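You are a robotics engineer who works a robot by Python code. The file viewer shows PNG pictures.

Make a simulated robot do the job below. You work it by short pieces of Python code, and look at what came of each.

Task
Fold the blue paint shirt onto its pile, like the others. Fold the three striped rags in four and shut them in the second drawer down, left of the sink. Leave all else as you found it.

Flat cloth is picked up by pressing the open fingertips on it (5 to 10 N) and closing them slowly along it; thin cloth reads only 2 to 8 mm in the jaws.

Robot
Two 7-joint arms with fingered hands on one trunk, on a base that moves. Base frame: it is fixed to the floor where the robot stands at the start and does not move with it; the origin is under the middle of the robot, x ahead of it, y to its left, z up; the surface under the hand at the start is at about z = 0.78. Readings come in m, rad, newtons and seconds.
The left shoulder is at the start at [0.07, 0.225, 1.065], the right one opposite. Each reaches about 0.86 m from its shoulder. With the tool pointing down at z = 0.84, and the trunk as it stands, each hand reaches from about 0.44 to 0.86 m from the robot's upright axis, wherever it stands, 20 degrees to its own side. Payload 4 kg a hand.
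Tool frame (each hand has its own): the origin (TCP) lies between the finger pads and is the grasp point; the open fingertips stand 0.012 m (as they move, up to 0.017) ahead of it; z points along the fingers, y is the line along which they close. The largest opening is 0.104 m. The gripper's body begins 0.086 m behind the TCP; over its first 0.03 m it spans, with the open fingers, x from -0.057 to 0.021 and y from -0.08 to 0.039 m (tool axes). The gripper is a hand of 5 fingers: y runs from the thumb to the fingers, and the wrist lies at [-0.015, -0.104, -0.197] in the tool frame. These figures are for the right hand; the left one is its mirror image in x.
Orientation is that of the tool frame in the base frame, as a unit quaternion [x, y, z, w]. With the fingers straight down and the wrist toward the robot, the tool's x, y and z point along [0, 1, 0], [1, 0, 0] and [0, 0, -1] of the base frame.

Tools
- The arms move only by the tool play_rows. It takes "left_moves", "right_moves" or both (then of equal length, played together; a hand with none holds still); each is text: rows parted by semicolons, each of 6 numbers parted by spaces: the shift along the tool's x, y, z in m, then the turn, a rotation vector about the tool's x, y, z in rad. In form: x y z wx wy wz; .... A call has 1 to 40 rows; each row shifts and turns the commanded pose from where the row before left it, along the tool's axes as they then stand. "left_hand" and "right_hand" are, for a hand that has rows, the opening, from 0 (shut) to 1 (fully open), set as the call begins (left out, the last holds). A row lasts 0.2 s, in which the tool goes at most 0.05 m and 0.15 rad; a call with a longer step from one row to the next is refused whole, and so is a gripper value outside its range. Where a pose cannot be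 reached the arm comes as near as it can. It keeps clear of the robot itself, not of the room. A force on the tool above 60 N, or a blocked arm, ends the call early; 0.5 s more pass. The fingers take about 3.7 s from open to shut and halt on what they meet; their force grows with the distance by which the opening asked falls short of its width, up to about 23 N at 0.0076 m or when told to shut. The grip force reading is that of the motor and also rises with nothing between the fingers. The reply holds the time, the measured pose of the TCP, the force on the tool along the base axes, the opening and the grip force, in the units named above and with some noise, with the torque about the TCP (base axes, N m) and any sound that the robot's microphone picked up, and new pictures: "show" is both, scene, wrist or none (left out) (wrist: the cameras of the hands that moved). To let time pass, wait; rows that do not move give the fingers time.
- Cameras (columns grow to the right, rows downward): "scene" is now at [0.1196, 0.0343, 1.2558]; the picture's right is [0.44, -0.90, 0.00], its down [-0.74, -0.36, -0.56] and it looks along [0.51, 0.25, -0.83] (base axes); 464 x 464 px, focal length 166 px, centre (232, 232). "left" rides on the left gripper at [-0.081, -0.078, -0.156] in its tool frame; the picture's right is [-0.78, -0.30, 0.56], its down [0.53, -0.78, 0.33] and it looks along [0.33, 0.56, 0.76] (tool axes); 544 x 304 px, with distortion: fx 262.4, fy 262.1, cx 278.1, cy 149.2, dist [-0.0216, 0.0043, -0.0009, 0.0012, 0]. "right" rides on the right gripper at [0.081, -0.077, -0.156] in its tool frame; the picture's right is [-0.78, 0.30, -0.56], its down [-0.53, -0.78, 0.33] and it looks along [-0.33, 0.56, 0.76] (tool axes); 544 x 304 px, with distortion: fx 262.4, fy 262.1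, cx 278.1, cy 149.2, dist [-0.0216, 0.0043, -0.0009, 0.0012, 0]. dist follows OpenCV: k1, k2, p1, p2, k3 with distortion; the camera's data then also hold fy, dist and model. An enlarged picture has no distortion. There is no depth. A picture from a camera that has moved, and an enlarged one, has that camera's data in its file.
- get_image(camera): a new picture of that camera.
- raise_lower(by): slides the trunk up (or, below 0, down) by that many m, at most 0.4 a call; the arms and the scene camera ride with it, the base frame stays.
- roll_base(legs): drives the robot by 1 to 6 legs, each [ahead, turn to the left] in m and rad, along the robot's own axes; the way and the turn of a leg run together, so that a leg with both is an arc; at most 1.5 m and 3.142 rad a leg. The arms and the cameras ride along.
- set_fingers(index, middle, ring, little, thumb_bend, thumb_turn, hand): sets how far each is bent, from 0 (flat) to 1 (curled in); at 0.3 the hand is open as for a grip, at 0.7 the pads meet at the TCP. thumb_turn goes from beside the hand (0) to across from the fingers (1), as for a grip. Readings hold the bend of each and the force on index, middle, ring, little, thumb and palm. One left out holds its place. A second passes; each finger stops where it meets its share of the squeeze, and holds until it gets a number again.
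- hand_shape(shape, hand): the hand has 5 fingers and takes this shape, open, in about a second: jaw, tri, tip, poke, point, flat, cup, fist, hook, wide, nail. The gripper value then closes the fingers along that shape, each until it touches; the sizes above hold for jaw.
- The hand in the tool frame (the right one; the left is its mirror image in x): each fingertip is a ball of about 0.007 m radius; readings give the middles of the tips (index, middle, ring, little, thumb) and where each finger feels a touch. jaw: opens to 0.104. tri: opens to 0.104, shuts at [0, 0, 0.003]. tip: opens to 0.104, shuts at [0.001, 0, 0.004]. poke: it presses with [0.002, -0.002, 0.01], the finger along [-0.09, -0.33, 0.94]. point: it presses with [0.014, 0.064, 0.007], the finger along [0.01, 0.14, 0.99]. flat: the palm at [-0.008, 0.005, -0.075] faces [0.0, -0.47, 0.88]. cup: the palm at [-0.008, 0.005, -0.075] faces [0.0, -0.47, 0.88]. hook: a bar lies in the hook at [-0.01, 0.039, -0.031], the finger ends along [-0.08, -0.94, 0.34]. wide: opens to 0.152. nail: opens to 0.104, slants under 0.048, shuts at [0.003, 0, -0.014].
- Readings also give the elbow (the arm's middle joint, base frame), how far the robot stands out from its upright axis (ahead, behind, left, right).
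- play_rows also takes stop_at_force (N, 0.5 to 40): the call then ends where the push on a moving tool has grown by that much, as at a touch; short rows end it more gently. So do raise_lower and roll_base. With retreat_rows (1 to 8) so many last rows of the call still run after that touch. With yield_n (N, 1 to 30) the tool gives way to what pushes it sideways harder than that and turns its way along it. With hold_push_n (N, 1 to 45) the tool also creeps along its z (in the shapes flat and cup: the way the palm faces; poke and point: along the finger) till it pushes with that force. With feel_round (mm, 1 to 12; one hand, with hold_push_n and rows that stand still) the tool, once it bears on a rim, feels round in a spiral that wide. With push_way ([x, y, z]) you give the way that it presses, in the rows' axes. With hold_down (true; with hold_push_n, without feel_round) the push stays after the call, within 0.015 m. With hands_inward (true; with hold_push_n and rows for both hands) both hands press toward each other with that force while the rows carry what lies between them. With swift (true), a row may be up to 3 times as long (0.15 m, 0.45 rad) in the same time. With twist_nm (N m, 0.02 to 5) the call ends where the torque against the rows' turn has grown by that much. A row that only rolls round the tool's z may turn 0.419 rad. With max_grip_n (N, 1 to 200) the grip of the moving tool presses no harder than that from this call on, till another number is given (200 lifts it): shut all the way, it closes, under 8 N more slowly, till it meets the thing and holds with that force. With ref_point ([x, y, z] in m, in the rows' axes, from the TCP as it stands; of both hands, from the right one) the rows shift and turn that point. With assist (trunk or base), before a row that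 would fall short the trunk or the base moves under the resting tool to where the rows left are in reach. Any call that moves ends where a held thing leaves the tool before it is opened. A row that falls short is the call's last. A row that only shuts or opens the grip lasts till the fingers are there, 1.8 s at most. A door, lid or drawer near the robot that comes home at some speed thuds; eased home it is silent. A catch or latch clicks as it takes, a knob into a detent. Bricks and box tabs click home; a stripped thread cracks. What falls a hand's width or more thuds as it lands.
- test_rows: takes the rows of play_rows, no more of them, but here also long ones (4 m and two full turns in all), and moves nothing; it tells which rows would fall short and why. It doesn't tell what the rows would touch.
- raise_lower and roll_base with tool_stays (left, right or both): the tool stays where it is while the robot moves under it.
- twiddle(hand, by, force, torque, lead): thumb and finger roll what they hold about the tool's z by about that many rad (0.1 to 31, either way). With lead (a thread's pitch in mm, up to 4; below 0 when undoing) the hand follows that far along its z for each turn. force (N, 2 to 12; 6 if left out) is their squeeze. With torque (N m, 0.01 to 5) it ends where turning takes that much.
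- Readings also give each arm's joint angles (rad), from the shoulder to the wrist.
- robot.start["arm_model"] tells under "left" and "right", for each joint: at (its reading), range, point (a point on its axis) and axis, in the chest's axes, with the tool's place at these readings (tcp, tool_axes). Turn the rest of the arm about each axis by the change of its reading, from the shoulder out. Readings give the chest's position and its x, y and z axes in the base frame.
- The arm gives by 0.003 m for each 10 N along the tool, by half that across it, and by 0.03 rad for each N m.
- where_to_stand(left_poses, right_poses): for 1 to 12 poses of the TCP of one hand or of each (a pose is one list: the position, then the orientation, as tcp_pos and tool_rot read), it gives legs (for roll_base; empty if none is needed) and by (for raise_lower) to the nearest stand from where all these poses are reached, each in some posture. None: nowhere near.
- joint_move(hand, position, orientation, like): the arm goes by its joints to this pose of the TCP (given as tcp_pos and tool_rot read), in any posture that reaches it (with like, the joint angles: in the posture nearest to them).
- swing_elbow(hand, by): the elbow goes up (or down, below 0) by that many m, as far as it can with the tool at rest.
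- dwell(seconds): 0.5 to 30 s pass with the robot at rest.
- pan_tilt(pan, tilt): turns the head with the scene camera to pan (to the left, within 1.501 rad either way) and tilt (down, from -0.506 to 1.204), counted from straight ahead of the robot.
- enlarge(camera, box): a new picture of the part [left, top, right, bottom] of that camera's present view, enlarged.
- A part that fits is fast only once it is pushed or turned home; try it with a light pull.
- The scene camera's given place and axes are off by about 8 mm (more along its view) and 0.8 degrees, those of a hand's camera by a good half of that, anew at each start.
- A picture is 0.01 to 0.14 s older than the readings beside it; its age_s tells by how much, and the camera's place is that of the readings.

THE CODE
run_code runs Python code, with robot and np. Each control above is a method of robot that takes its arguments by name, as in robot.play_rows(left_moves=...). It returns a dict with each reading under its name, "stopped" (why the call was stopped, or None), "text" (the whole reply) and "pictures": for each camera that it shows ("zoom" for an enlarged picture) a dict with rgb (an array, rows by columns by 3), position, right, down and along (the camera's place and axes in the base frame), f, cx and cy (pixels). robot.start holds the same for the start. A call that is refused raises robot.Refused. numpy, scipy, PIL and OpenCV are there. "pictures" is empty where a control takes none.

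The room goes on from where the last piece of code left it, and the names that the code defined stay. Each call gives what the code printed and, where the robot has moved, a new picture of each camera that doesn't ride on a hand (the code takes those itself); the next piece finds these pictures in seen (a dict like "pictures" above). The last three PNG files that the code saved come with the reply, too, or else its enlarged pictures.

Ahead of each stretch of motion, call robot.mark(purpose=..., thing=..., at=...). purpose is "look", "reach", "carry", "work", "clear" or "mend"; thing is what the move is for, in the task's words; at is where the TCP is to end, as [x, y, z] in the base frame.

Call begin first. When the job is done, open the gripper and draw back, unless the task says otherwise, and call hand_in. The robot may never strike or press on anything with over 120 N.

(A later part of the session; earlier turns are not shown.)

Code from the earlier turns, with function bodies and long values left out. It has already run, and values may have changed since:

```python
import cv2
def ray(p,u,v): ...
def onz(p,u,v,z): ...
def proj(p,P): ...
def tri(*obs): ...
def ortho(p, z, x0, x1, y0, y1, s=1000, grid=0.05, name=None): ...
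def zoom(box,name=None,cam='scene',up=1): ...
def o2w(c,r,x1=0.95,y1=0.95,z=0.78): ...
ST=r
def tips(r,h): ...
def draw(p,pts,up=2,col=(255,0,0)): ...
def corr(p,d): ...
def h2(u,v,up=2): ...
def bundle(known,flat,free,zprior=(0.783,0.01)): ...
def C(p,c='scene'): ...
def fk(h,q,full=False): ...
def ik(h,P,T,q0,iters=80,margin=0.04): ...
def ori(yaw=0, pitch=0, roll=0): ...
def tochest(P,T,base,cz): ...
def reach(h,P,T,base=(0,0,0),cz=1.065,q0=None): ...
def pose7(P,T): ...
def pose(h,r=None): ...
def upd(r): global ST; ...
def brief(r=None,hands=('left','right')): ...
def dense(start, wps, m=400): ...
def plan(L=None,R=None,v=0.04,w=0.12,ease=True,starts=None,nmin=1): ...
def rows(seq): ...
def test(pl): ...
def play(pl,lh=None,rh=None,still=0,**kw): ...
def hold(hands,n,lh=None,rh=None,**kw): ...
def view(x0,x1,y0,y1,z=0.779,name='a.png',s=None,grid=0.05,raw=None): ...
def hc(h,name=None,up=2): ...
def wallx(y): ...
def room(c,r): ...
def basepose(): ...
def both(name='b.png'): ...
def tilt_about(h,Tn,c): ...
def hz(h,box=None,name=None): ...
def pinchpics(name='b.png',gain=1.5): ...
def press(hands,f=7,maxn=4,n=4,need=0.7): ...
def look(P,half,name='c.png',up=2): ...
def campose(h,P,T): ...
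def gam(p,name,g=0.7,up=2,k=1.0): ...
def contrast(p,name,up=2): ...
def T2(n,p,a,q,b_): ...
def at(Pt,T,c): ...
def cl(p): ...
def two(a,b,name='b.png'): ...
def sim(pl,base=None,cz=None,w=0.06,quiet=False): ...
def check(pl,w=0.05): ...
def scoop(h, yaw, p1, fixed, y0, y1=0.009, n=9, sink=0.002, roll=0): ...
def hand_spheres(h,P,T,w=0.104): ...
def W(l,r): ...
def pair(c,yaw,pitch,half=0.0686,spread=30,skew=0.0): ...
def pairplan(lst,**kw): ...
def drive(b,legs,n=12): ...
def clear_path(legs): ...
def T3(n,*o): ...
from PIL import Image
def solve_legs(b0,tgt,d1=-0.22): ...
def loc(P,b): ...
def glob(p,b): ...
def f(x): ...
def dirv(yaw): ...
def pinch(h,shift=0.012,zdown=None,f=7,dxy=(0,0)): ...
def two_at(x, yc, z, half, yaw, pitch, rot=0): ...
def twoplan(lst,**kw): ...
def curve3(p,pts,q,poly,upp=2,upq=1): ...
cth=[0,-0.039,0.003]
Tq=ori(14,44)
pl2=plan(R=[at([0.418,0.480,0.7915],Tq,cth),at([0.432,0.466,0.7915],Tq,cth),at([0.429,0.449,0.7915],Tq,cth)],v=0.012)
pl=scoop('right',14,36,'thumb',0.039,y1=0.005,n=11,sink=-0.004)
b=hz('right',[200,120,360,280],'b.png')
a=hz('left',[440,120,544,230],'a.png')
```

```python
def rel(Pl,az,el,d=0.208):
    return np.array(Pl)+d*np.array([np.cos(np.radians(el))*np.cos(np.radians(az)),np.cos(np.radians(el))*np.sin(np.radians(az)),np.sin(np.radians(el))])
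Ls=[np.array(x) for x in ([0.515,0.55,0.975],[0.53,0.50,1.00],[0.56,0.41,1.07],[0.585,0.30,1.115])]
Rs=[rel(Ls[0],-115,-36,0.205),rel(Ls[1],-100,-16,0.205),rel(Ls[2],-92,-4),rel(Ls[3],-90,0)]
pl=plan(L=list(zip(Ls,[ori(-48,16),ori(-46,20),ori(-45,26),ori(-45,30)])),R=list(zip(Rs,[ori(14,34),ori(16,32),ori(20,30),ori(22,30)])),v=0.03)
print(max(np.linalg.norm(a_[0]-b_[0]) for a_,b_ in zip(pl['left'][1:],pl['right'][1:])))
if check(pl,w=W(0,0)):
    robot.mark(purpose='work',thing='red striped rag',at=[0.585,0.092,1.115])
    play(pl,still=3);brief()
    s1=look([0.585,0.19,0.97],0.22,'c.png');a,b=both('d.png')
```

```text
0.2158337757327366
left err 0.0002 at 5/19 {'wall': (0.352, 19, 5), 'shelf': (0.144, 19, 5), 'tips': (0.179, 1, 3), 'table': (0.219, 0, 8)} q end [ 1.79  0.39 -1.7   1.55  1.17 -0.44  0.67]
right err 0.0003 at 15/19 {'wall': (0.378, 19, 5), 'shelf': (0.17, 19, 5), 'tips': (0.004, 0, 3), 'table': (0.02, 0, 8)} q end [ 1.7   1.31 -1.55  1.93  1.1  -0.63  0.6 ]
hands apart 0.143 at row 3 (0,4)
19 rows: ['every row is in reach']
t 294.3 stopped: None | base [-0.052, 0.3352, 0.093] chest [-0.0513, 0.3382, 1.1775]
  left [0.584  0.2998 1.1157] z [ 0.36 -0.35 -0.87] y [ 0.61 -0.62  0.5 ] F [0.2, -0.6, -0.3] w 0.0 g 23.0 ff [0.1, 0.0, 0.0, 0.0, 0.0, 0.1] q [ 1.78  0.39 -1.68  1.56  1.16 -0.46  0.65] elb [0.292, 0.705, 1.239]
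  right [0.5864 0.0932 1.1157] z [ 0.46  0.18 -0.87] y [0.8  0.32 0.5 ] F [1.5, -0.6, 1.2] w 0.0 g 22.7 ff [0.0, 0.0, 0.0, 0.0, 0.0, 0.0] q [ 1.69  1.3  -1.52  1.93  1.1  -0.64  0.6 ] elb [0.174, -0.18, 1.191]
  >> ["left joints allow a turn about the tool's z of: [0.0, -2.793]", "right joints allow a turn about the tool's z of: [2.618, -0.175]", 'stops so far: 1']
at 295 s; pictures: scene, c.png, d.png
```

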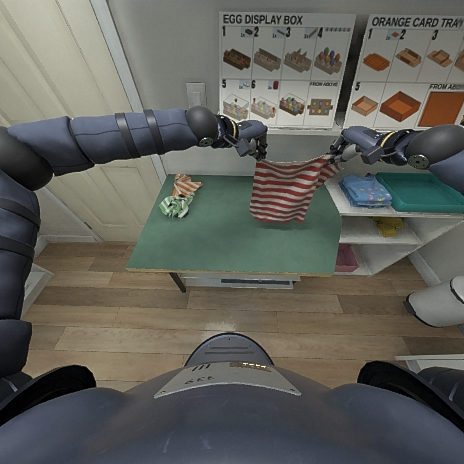

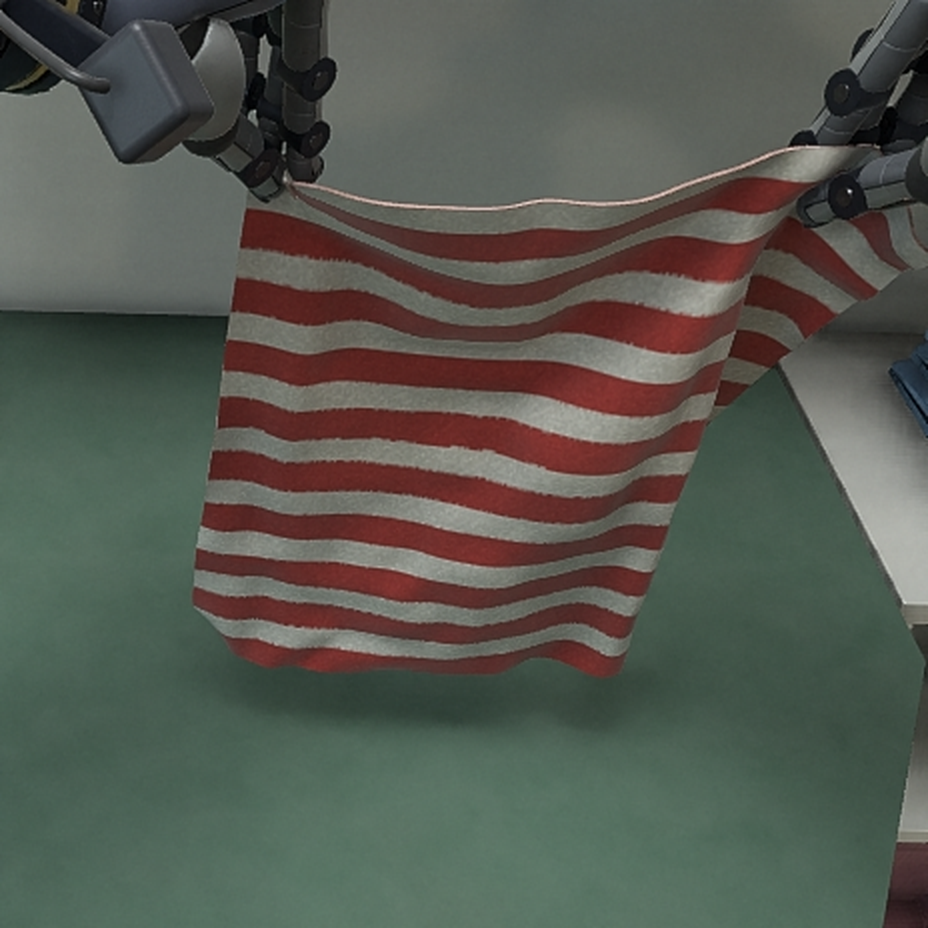

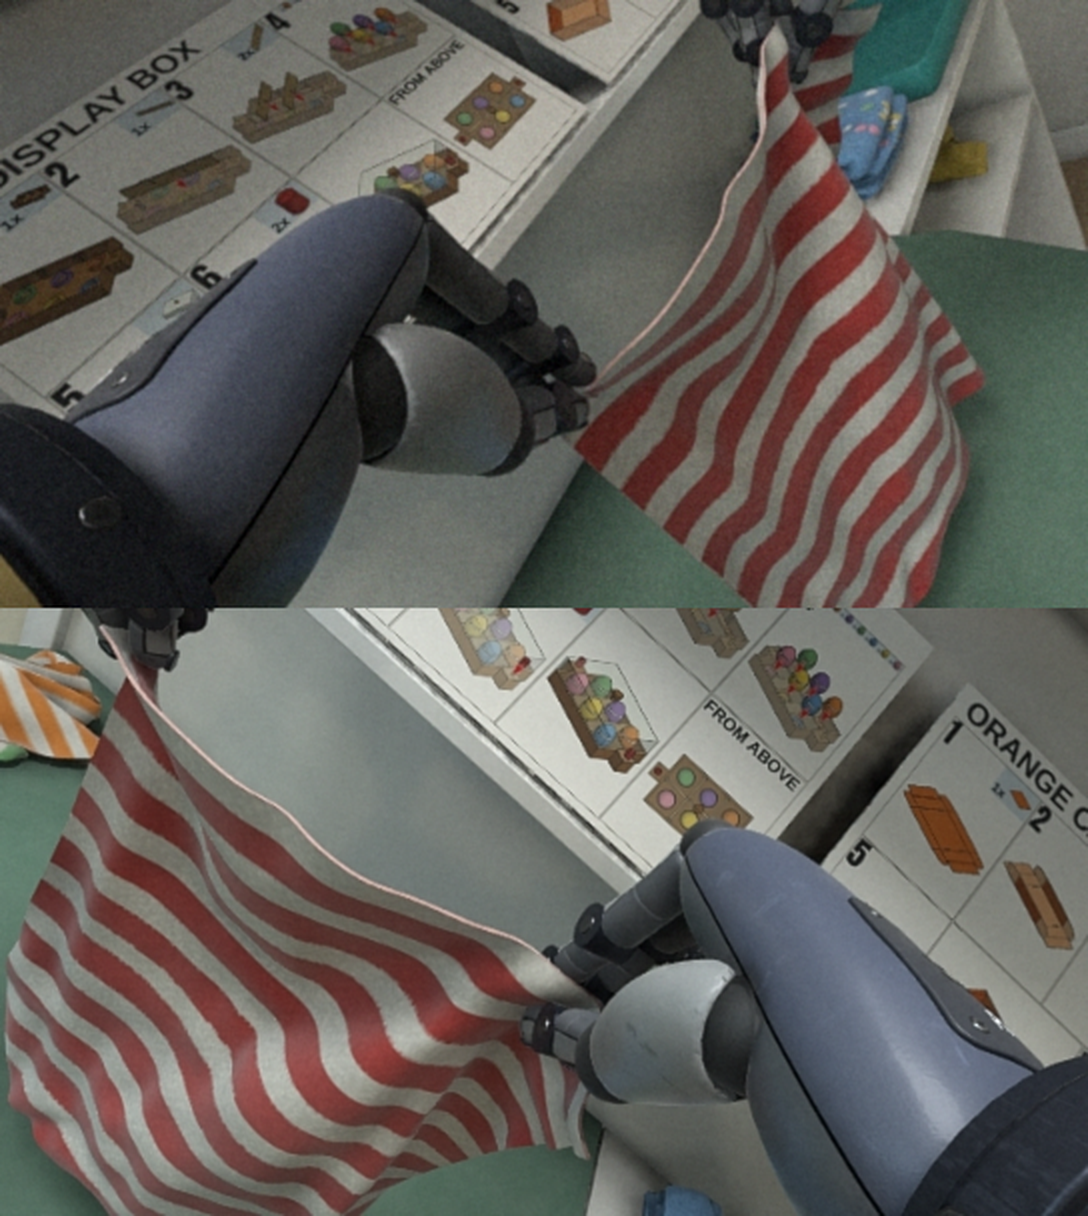

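```python
s1=look([0.60,0.14,0.90],0.15,'c.png');b=hz('right',[60,200,320,304],'b.png');a=hz('left',[380,60,544,304],'a.png')
a0=hc('left');b0=hc('right')
for z in (0.80,0.82,0.84,0.86): print(z,np.round(onz(a0,*h2(985,378),z),3))
```

```text
0.8 [0.597 0.055 0.8  ]
0.82 [0.588 0.069 0.82 ]
0.84 [0.58  0.083 0.84 ]
0.86 [0.572 0.098 0.86 ]
at 297 s; pictures: c.png, b.png, a.png
```

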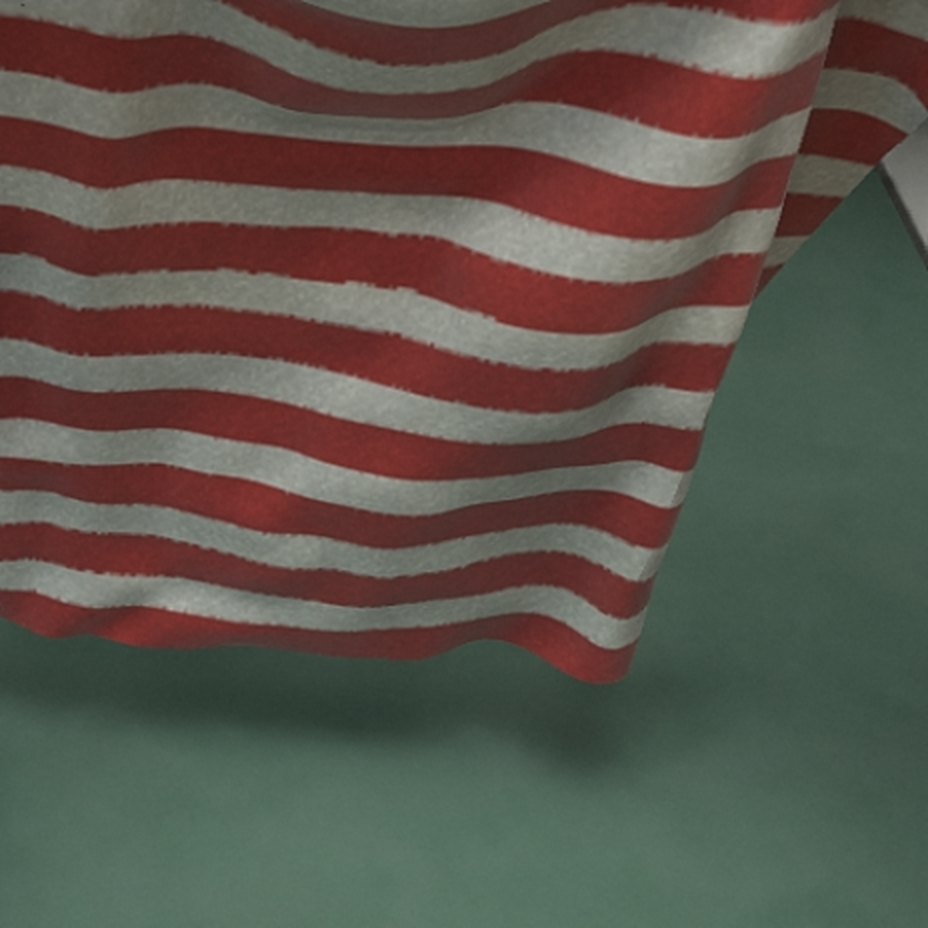

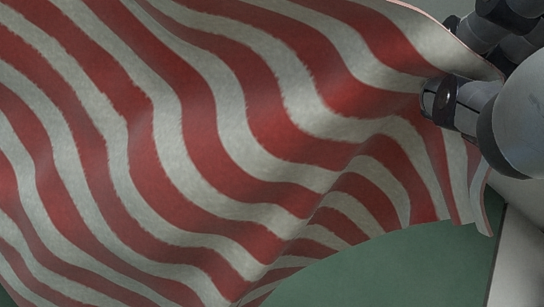

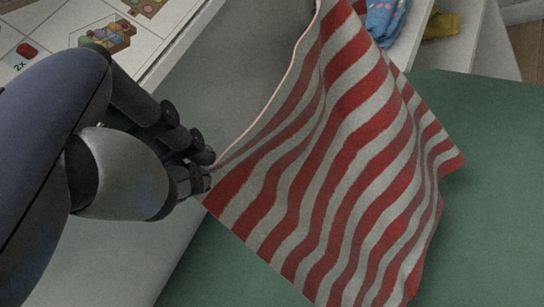

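```python
def LR(x,z,pl_,pr_,yl=-45,yr=22,y0=0.302,y1=0.092,dxr=0.0,dzr=0.0):
    return (np.array([x,y0,z]),ori(yl,pl_)),(np.array([x+dxr,y1,z+dzr]),ori(yr,pr_))
pl=twoplan([LR(0.64,1.10,30,30),LR(0.645,1.065,30,30),LR(0.56,0.99,28,30),LR(0.46,0.90,25,30),LR(0.405,0.858,22,30)],v=0.025)
if check(pl,w=W(0,0)):
    robot.mark(purpose='work',thing='red striped rag',at=[0.405,0.302,0.858])
    play(pl,still=2);brief()
    v1=view(0.36,0.72,-0.02,0.40,z=0.783,name='a.png');a,b=both('d.png')
```

```text
left err 0.0003 at 18/18 {'wall': (0.293, 4, 5), 'shelf': (0.085, 4, 5), 'tips': (0.062, 18, 3), 'table': (0.095, 18, 8)} q end [ 1.04  0.52 -1.59  2.03  0.21 -0.79  1.02]
right err 0.0003 at 13/18 {'wall': (0.319, 4, 5), 'shelf': (0.111, 4, 5), 'tips': (0.061, 18, 3), 'table': (0.09, 18, 8)} q end [ 0.76  1.53 -1.59  2.29 -0.75 -0.6   1.99]
hands apart 0.157 at row 18 (4,4)
18 rows: ['every row is in reach']
t 301.0 stopped: None | base [-0.052, 0.3352, 0.093] chest [-0.0513, 0.3383, 1.1782]
  left [0.4055 0.301  0.8577] z [ 0.27 -0.27 -0.93] y [ 0.66 -0.65  0.38] F [0.7, -1.1, 1.9] w 0.0 g 23.1 ff [0.1, 0.1, 0.0, 0.0, 0.0, 0.0] q [ 1.03  0.51 -1.59  2.03  0.19 -0.8   1.03] elb [0.237, 0.737, 1.024]
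  right [0.4044 0.0912 0.8581] z [ 0.46  0.19 -0.87] y [0.8  0.33 0.5 ] F [2.7, -2.0, -0.7] w 0.0 g 23.0 ff [0.1, 0.0, 0.0, 0.1, 0.1, 0.0] q [ 0.73  1.54 -1.56  2.28 -0.76 -0.59  2.  ] elb [0.091, -0.205, 1.155]
  >> ["left joints allow a turn about the tool's z of: [2.618, -1.571]", "right joints allow a turn about the tool's z of: [2.094, -0.349]", 'stops so far: 1']
at 301 s; pictures: scene, a.png, d.png
```

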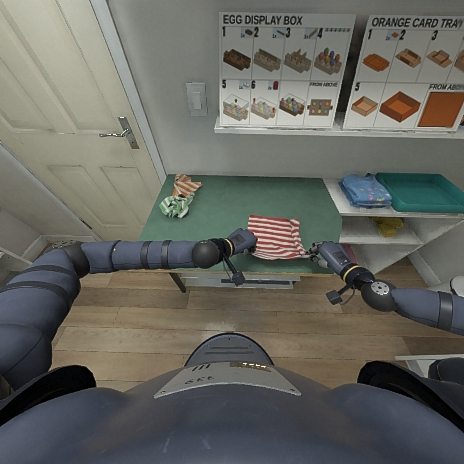

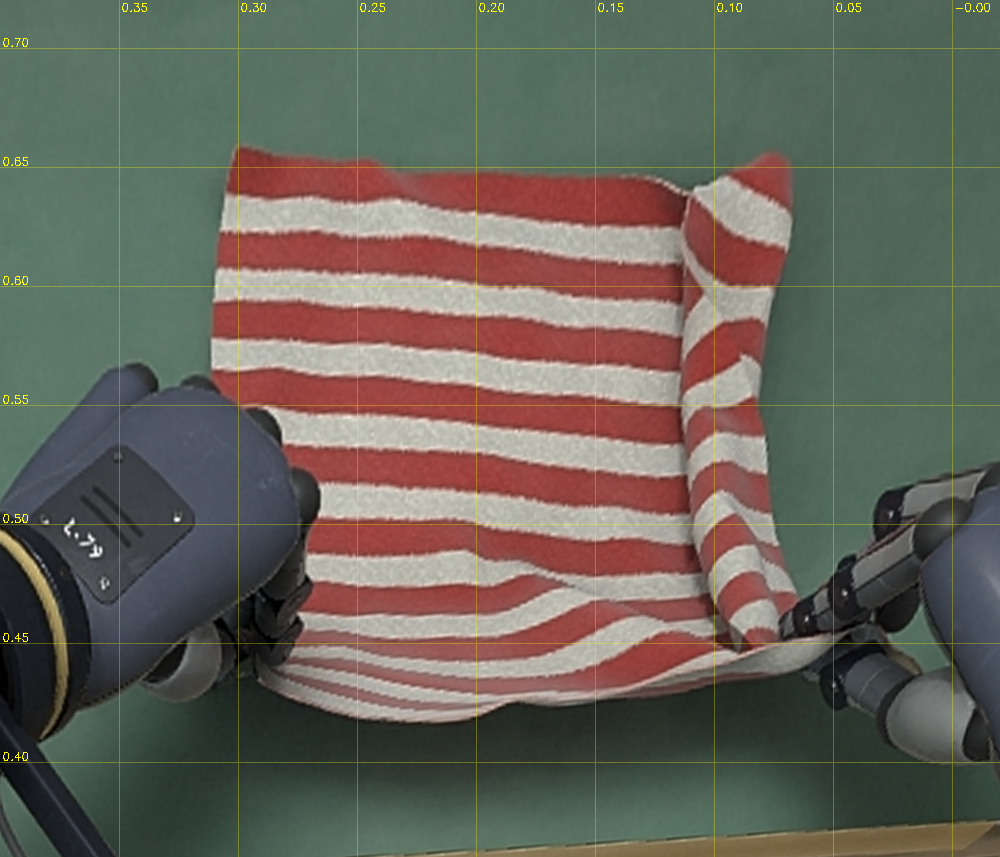

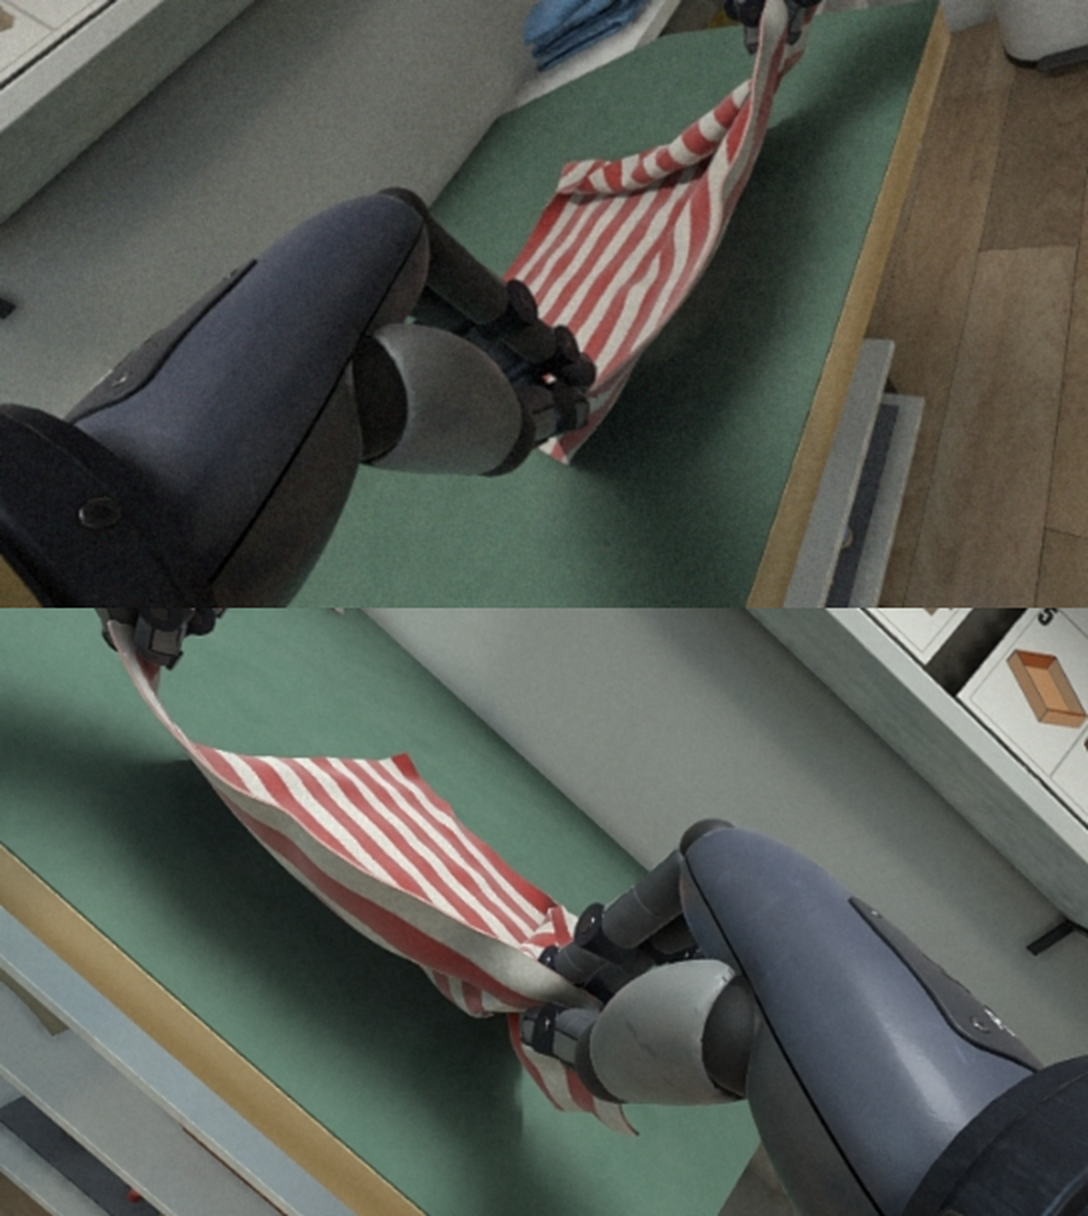

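```python
c0=[0,-0.006,0.003]
pl=plan(L=[(np.array([0.392,0.30,0.835]),ori(-45,20))],R=[at([0.392,0.088,0.798],ori(12,46),c0)],v=0.02,w=0.08)
if check(pl,w=W(0,0)):
    robot.mark(purpose='mend',thing='red striped rag',at=[0.394,0.05,0.805])
    play(pl,still=1);brief()
    s1=look([0.41,0.07,0.80],0.09,'c.png');b=hz('right',[200,140,360,304],'b.png');a=hz('left',[330,0,450,110],'a.png')
```

```text
left err 0.0001 at 3/6 {'wall': (0.527, 0, 5), 'shelf': (0.359, 0, 7), 'tips': (0.039, 6, 3), 'table': (0.075, 6, 8)} q end [ 0.99  0.5  -1.61  2.02  0.17 -0.81  1.03]
right err 0.0002 at 1/6 {'wall': (0.559, 0, 5), 'shelf': (0.397, 0, 5), 'tips': (0.007, 6, 3), 'table': (0.041, 6, 8)} q end [ 0.52  1.29 -1.68  2.09 -1.24 -1.14  2.3 ]
hands apart 0.157 at row 0 (4,4)
6 rows: ['every row is in reach']
t 302.9 stopped: None | base [-0.052, 0.3352, 0.093] chest [-0.0515, 0.3383, 1.178]
  left [0.3919 0.2998 0.8349] z [ 0.24 -0.25 -0.94] y [ 0.66 -0.66  0.34] F [1.5, 0.5, 2.1] w 0.0 g 22.7 ff [0.0, 0.1, 0.1, 0.0, 0.1, 0.0] q [ 1.    0.5  -1.62  2.02  0.17 -0.8   1.04] elb [0.234, 0.733, 1.016]
  right [0.3941 0.0889 0.8044] z [ 0.71  0.15 -0.69] y [0.68 0.14 0.72] F [0.0, -1.3, 0.1] w 0.0 g 23.0 ff [0.0, 0.0, 0.0, 0.0, 0.0, 0.0] q [ 0.56  1.29 -1.73  2.08 -1.24 -1.15  2.31] elb [0.124, -0.184, 1.083]
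  >> ["left joints allow a turn about the tool's z of: [2.618, -1.571]", "right joints allow a turn about the tool's z of: [2.967, -1.396]", 'stops so far: 1']
at 303 s; pictures: scene, c.png, b.png, a.png
```

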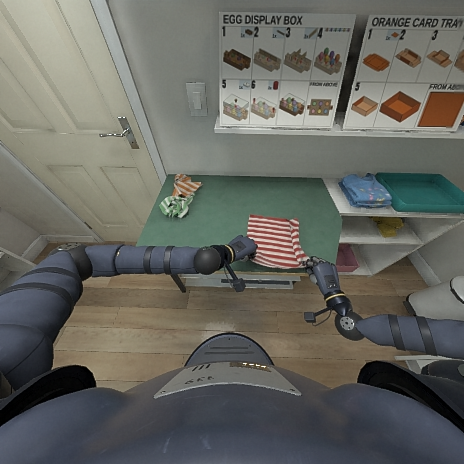

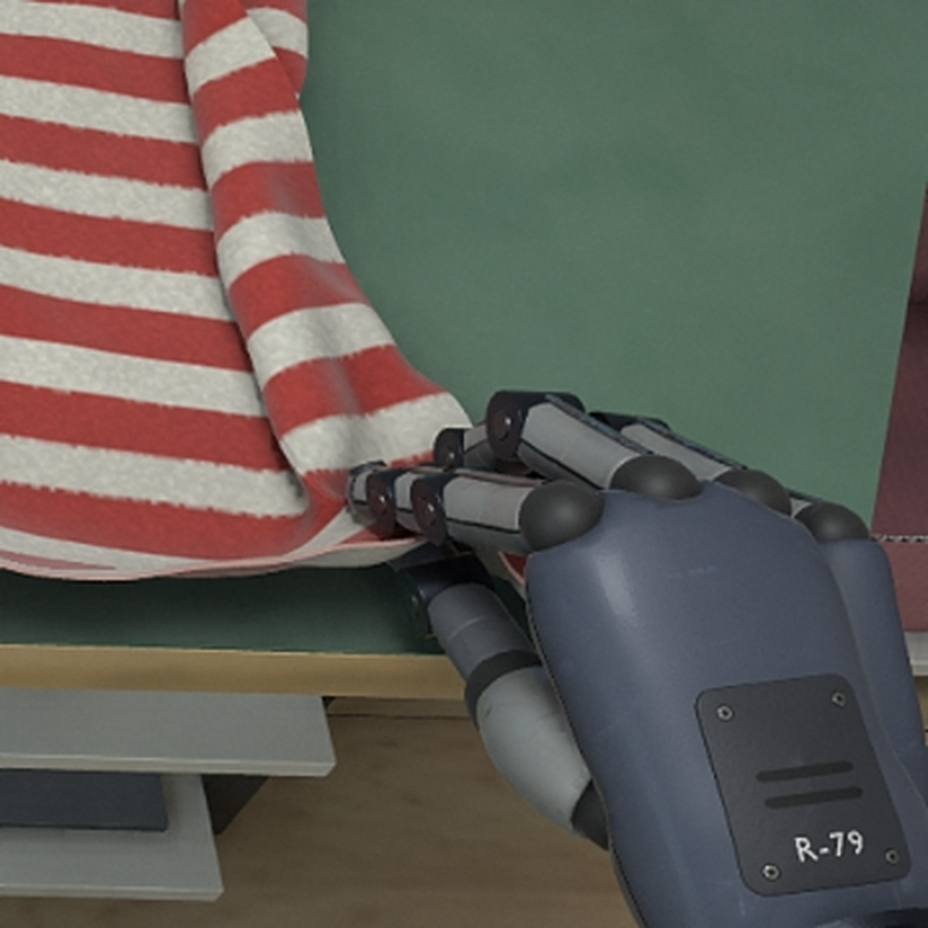

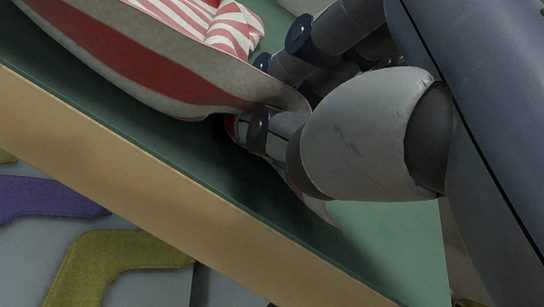

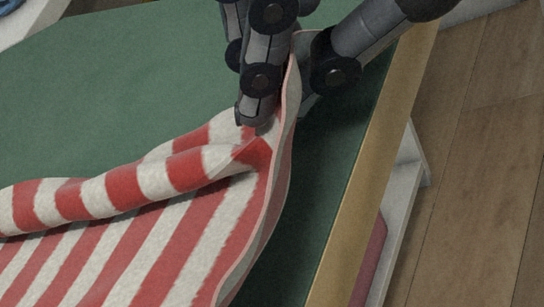

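```python
c1=[0,-0.015,0.003];Tq=ori(12,46)
play(plan(R=[at([0.393,0.088,0.796],Tq,c1)],nmin=3,ease=False),rh=0.14)
play(plan(R=[at([0.398,0.055,0.794],Tq,c1)],v=0.008));brief(hands=('right',))
s1=look([0.41,0.06,0.80],0.07,'c.png');b=hz('right',[200,140,360,304],'b.png');a=hz('left',[330,0,450,110],'a.png')
```

```text
t 305.7 stopped: None | base [-0.052, 0.3352, 0.093] chest [-0.0513, 0.3383, 1.178]
  right [0.4059 0.0568 0.8063] z [ 0.7   0.16 -0.69] y [0.68 0.14 0.72] F [2.4, -1.6, 2.8] w 0.0146 g 0.1 ff [0.0, 0.1, 0.1, 0.0, 0.0, 0.0] q [ 0.56  1.35 -1.71  2.04 -1.28 -1.09  2.42] elb [0.115, -0.191, 1.1]
  >> ["right joints allow a turn about the tool's z of: [3.142, -1.396]", 'stops so far: 1']
at 306 s; pictures: scene, c.png, b.png, a.png
```

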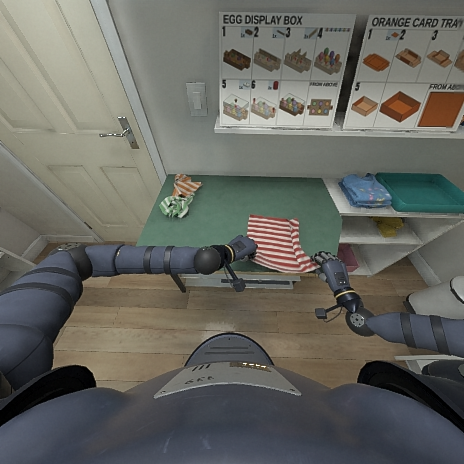

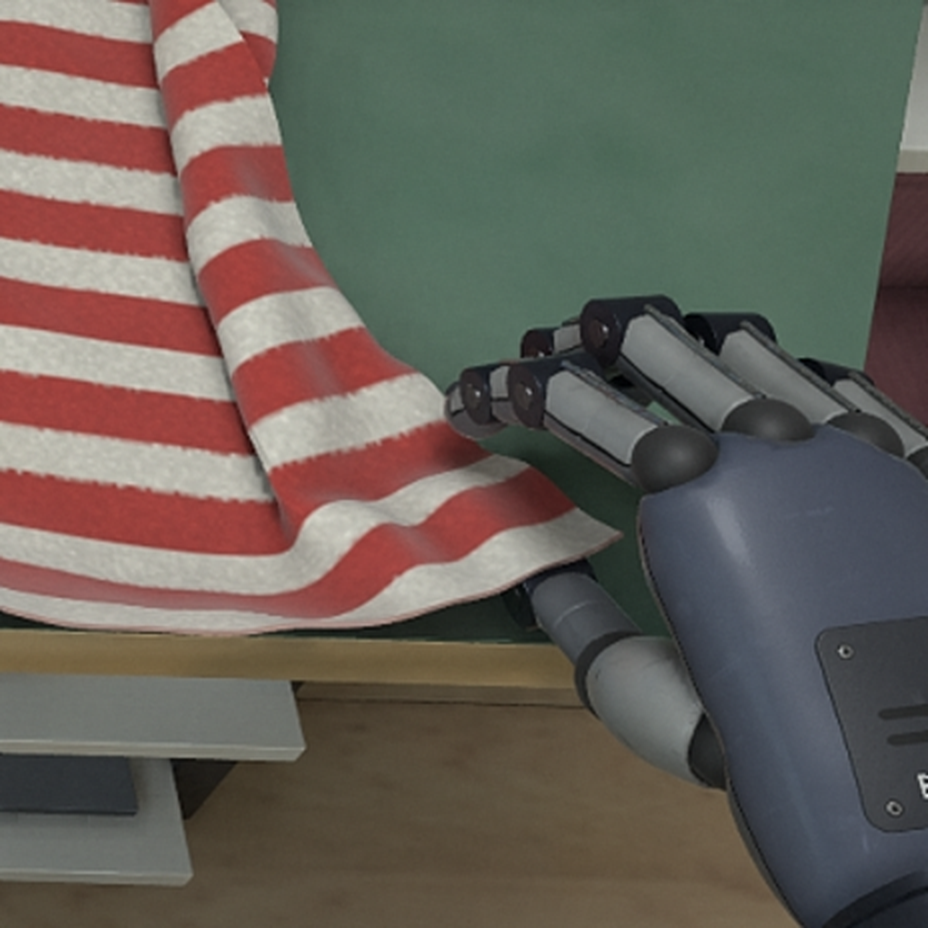

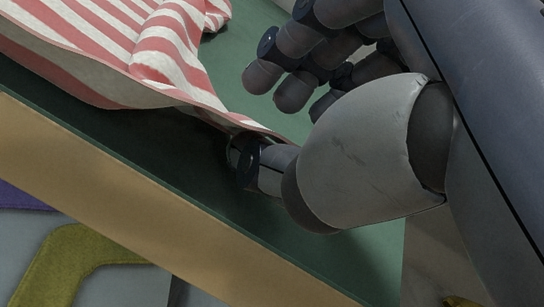

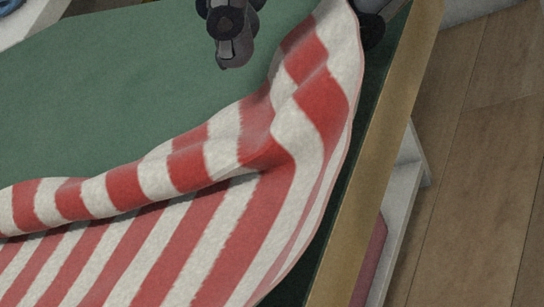

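```python
def over(p,Ps,name,up=2,r=6):
    im=np.array(Image.fromarray(p['rgb']).resize((p['rgb'].shape[1]*up,p['rgb'].shape[0]*up),Image.LANCZOS))
    for uv in proj(p,np.array(Ps)): cv2.circle(im,(int(uv[0]*up+0.5*up-0.5),int(uv[1]*up+0.5*up-0.5)),r,(0,255,255),2)
    Image.fromarray(im).save(name)
tp=tips(ST,'right');print(np.round(tp,4),ST['right_fingertips'])
over(s1,list(tp)+[tp[4]+[0,0,0.008]],'c.png')
print(np.round(onz(s1,*h2(623,536),0.808),3),np.round(onz(s1,*h2(520,460),0.80),3),np.round(onz(s1,*h2(470,440),0.797),3))
```

```text
[[0.4173 0.0654 0.8144]
 [0.4213 0.0492 0.8136]
 [0.4221 0.0311 0.8172]
 [0.4184 0.015  0.8269]
 [0.3981 0.0549 0.7936]] [[0.006, 0.0148, 0.0038], [-0.0107, 0.0146, 0.0046], [-0.0285, 0.0151, -0.0002], [-0.0434, 0.0173, -0.012], [-0.0003, -0.0147, 0.003]]
[0.389 0.033 0.808] [0.412 0.049 0.8  ] [0.419 0.059 0.797]
at 306 s; pictures: c.png
```

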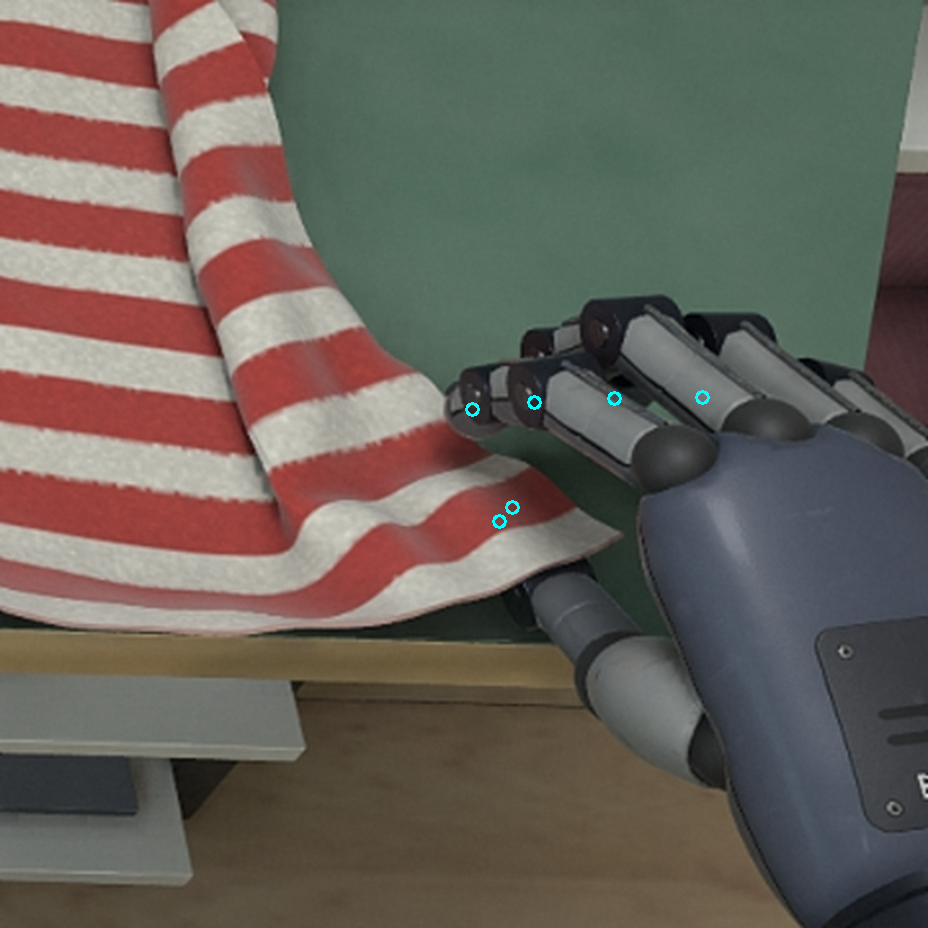

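```python
play(plan(R=[at([0.400,0.060,0.7945],ori(17,46),c1)],nmin=2,ease=False))
play(plan(R=[at([0.400,0.060,0.796],ori(17,44),c0)],nmin=4,ease=False),rh=0,still=2);brief(hands=('right',));print(ST['right_fingertips'])
print(np.linalg.norm(pose('left')[0]-pose('right')[0]))
s1=look([0.41,0.06,0.80],0.07,'c.png');b=hz('right',[200,140,360,304],'b.png')
```

```text
t 308.2 stopped: None | base [-0.052, 0.3352, 0.093] chest [-0.0514, 0.3383, 1.178]
  right [0.4022 0.061  0.802 ] z [ 0.67  0.2  -0.72] y [0.69 0.21 0.7 ] F [2.0, 1.1, 0.3] w 0.0 g 23.2 ff [0.0, 0.0, 0.0, 0.0, 0.0, 0.1] q [ 0.58  1.38 -1.7   2.02 -1.34 -0.99  2.47] elb [0.112, -0.194, 1.108]
  >> ["right joints allow a turn about the tool's z of: [2.967, -1.222]", 'stops so far: 1']
[[0.0063, 0.0032, 0.0032], [-0.0115, 0.0043, 0.0045], [-0.0279, -0.0013, 0.0011], [-0.0431, 0.0003, -0.0114], [-0.0019, -0.0037, 0.0039]]
0.2411955845366992
at 308 s; pictures: scene, c.png, b.png
```

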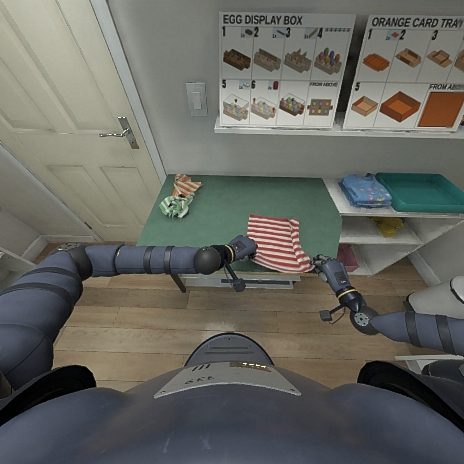

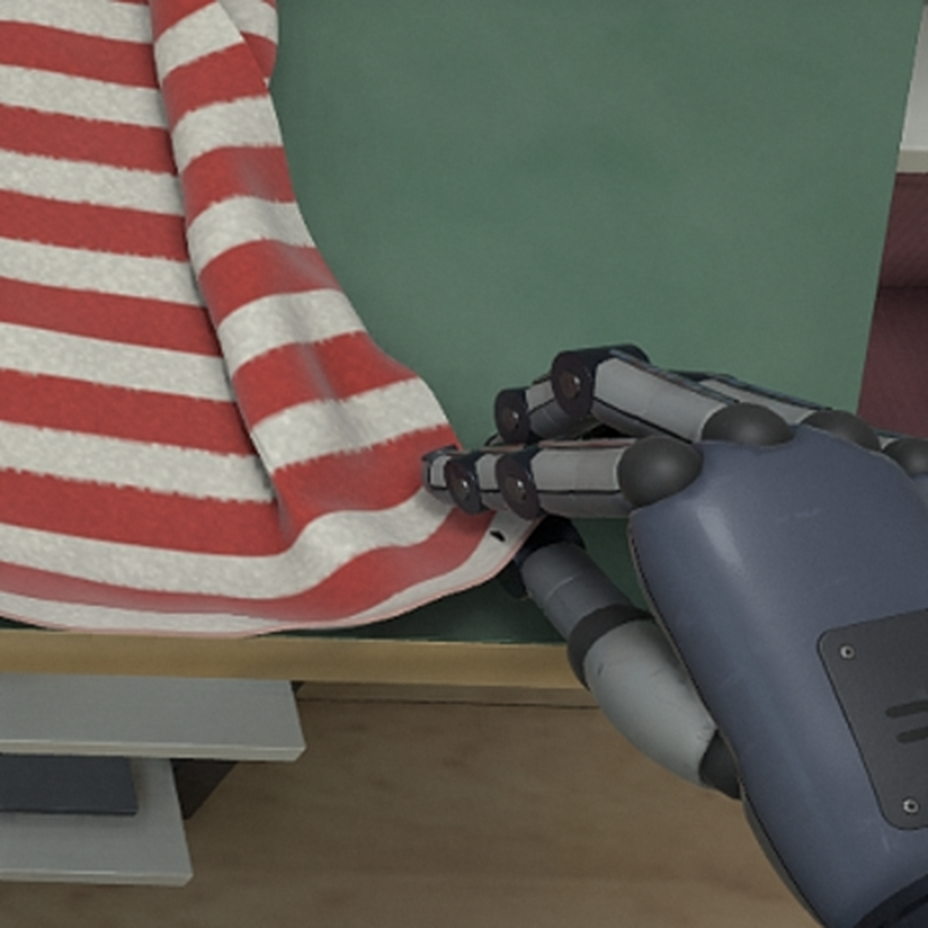

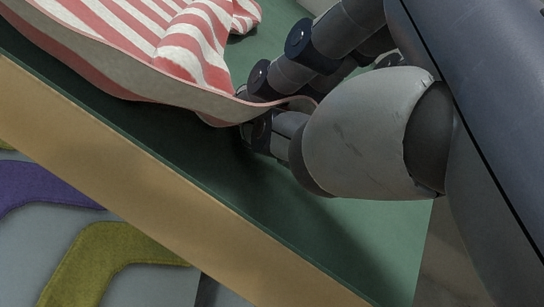

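```python
kw=dict(y0=0.298,y1=0.060)
pl=twoplan([LR(0.405,0.86,21,42,yr=18,**kw),LR(0.45,0.97,25,36,yr=22,**kw),LR(0.485,1.11,30,32,yr=28,**kw)],v=0.03)
if check(pl,w=W(0,0)):
    robot.mark(purpose='work',thing='red striped rag',at=[0.485,0.06,1.11])
    play(pl,still=3);brief()
    s1=look([0.485,0.17,0.96],0.22,'c.png');a,b=both('d.png')
```

```text
left err 0.0001 at 1/13 {'wall': (0.452, 13, 5), 'shelf': (0.244, 13, 5), 'tips': (0.039, 0, 3), 'table': (0.075, 0, 8)} q end [ 1.57  0.51 -1.41  1.96  0.84 -0.79  0.87]
right err 0.0002 at 11/13 {'wall': (0.478, 13, 5), 'shelf': (0.27, 13, 5), 'tips': (0.004, 0, 3), 'table': (0.034, 0, 8)} q end [ 0.18  2.05 -0.33  2.19  0.44 -0.04  1.48]
hands apart 0.189 at row 2 (4,4)
13 rows: ['every row is in reach']
t 311.8 stopped: None | base [-0.052, 0.3352, 0.093] chest [-0.0513, 0.3383, 1.1776]
  left [0.4846 0.2973 1.1104] z [ 0.35 -0.35 -0.87] y [ 0.61 -0.62  0.5 ] F [-0.1, -1.9, -1.3] w 0.0 g 22.5 ff [0.0, 0.0, 0.0, 0.1, 0.1, 0.0] q [ 1.57  0.5  -1.4   1.96  0.86 -0.8   0.86] elb [0.281, 0.738, 1.181]
  right [0.4857 0.0607 1.11  ] z [ 0.47  0.25 -0.85] y [0.74 0.4  0.53] F [-0.1, 0.0, 1.0] w 0.0 g 23.2 ff [0.1, 0.2, 0.0, 0.1, 0.1, 0.0] q [ 0.18  2.05 -0.33  2.19  0.51 -0.04  1.4 ] elb [0.06, -0.175, 1.3241]
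  >> ["left joints allow a turn about the tool's z of: [0.349, -2.443]", "right joints allow a turn about the tool's z of: [2.967, -6.283]", 'stops so far: 1']
at 312 s; pictures: scene, c.png, d.png
```

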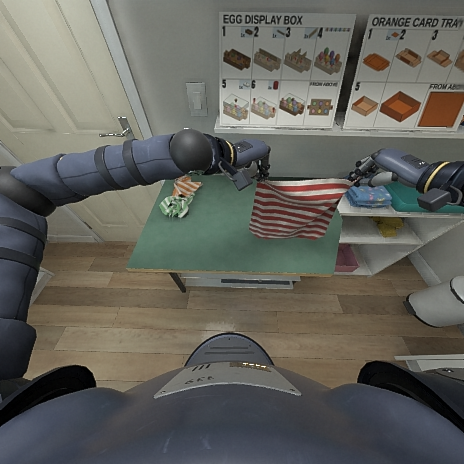

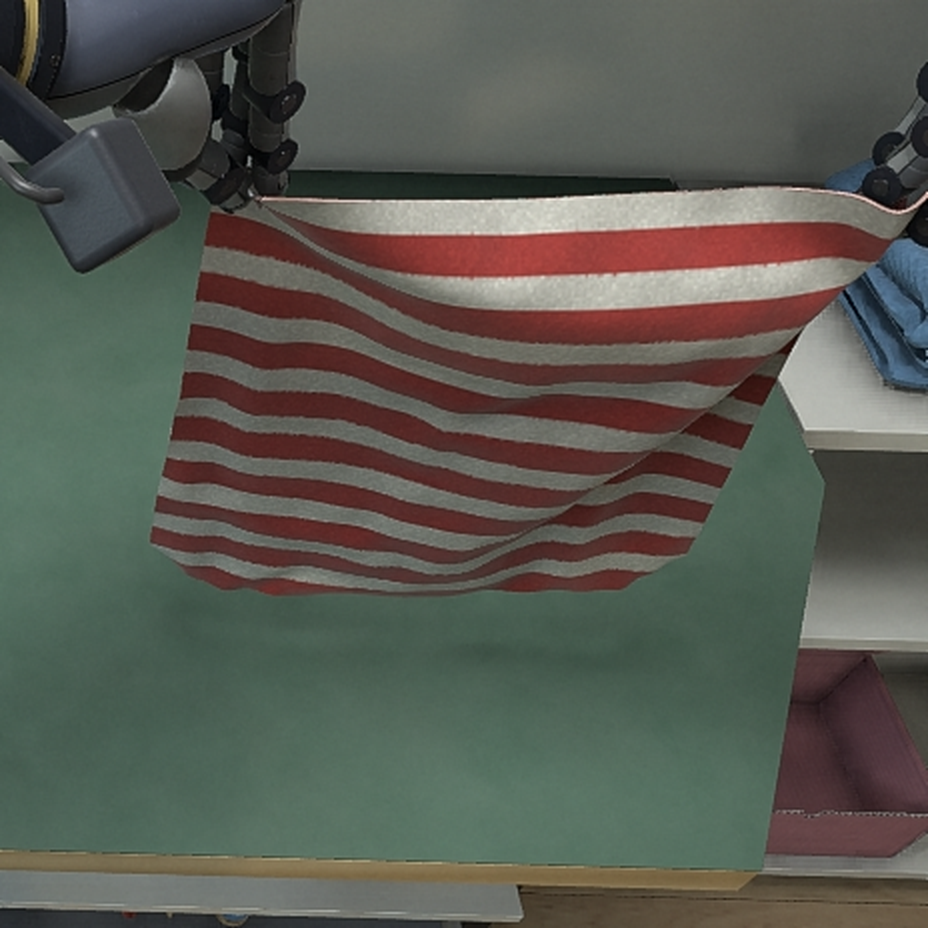

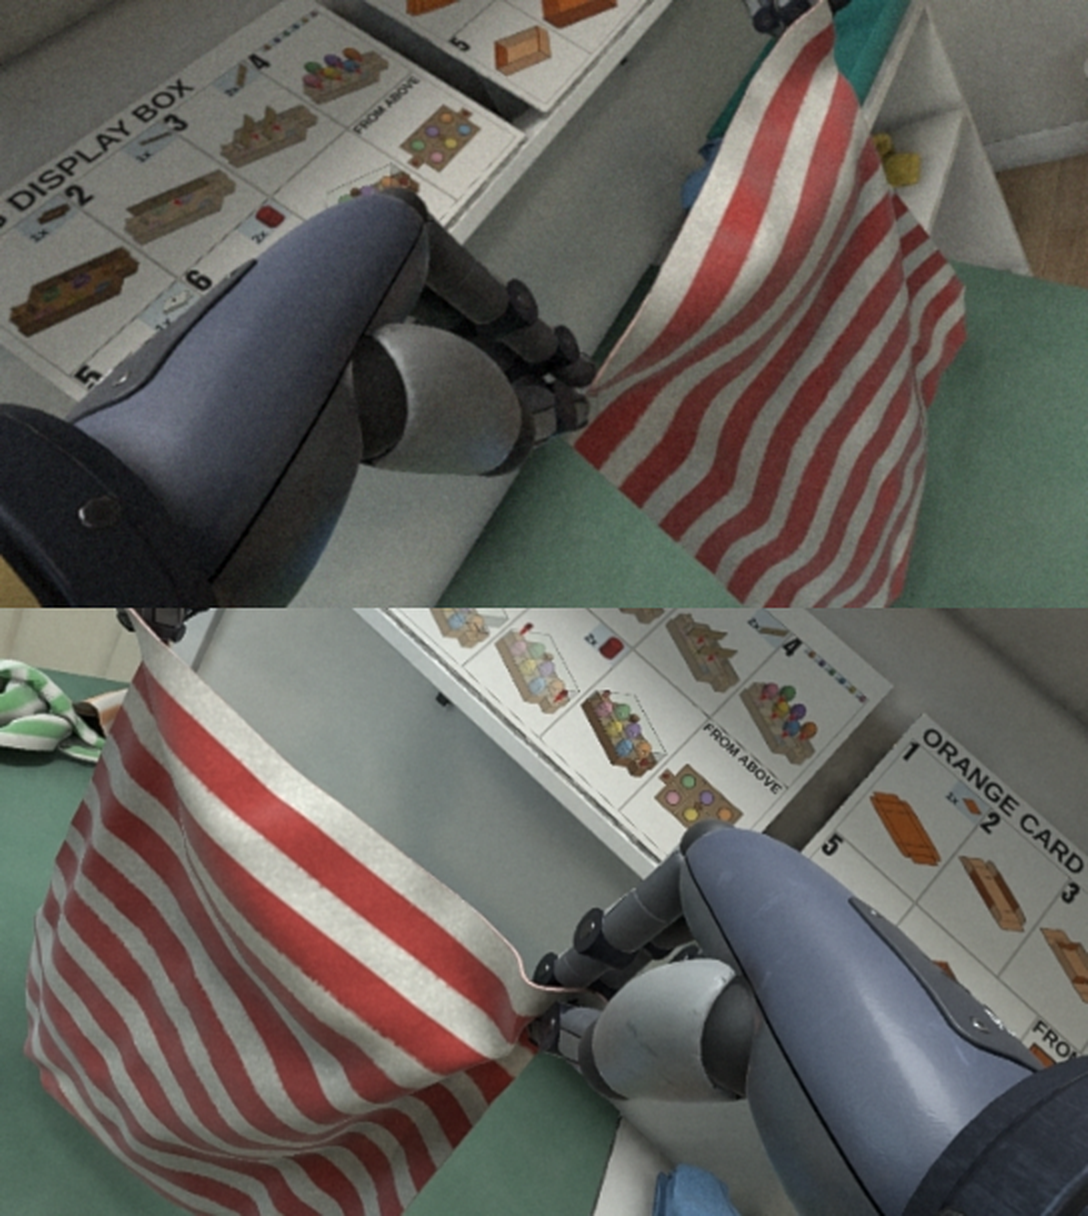

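```python
kw=dict(y0=0.298,y1=0.058,yr=30)
pl=twoplan([LR(0.59,1.108,30,30,**kw),LR(0.635,1.07,30,30,**kw),LR(0.56,0.99,26,27,**kw),LR(0.435,0.885,20,22,**kw)],v=0.022)
if check(pl,w=W(0,0)):
    robot.mark(purpose='work',thing='red striped rag',at=[0.435,0.298,0.885])
    play(pl,still=1);brief()
    v1=view(0.36,0.72,-0.02,0.40,z=0.783,name='a.png');a,b=both('d.png')
```

```text
left err 0.0003 at 4/22 {'wall': (0.304, 8, 5), 'shelf': (0.096, 8, 5), 'tips': (0.089, 22, 3), 'table': (0.125, 22, 8)} q end [ 1.1   0.48 -1.52  1.97  0.41 -0.81  0.9 ]
right err 0.0003 at 19/22 {'wall': (0.328, 8, 5), 'shelf': (0.12, 8, 5), 'tips': (0.089, 22, 3), 'table': (0.122, 22, 8)} q end [-0.81  1.44  0.33  2.16  0.64 -0.24  0.64]
hands apart 0.182 at row 22 (4,4)
22 rows: ['every row is in reach']
t 319.5 stopped: None | base [-0.052, 0.3352, 0.093] chest [-0.0514, 0.3384, 1.1773]
  left [0.4358 0.2978 0.8844] z [ 0.25 -0.25 -0.94] y [ 0.66 -0.66  0.35] F [1.9, -0.1, -0.2] w 0.0 g 23.1 ff [0.1, 0.0, 0.1, 0.0, 0.0, 0.0] q [ 1.1   0.48 -1.52  1.96  0.4  -0.8   0.9 ] elb [0.254, 0.727, 1.041]
  right [0.4344 0.0587 0.8856] z [ 0.32  0.19 -0.93] y [0.81 0.46 0.37] F [1.8, -1.2, 0.0] w 0.0 g 23.1 ff [0.0, 0.0, 0.0, 0.0, 0.1, 0.0] q [ 0.06  1.64 -0.65  2.17 -0.12 -0.2   1.51] elb [0.086, -0.206, 1.188]
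  >> ["left joints allow a turn about the tool's z of: [2.618, -1.571]", "right joints allow a turn about the tool's z of: [2.443, -5.061]", 'stops so far: 1']
at 320 s; pictures: scene, a.png, d.png
```

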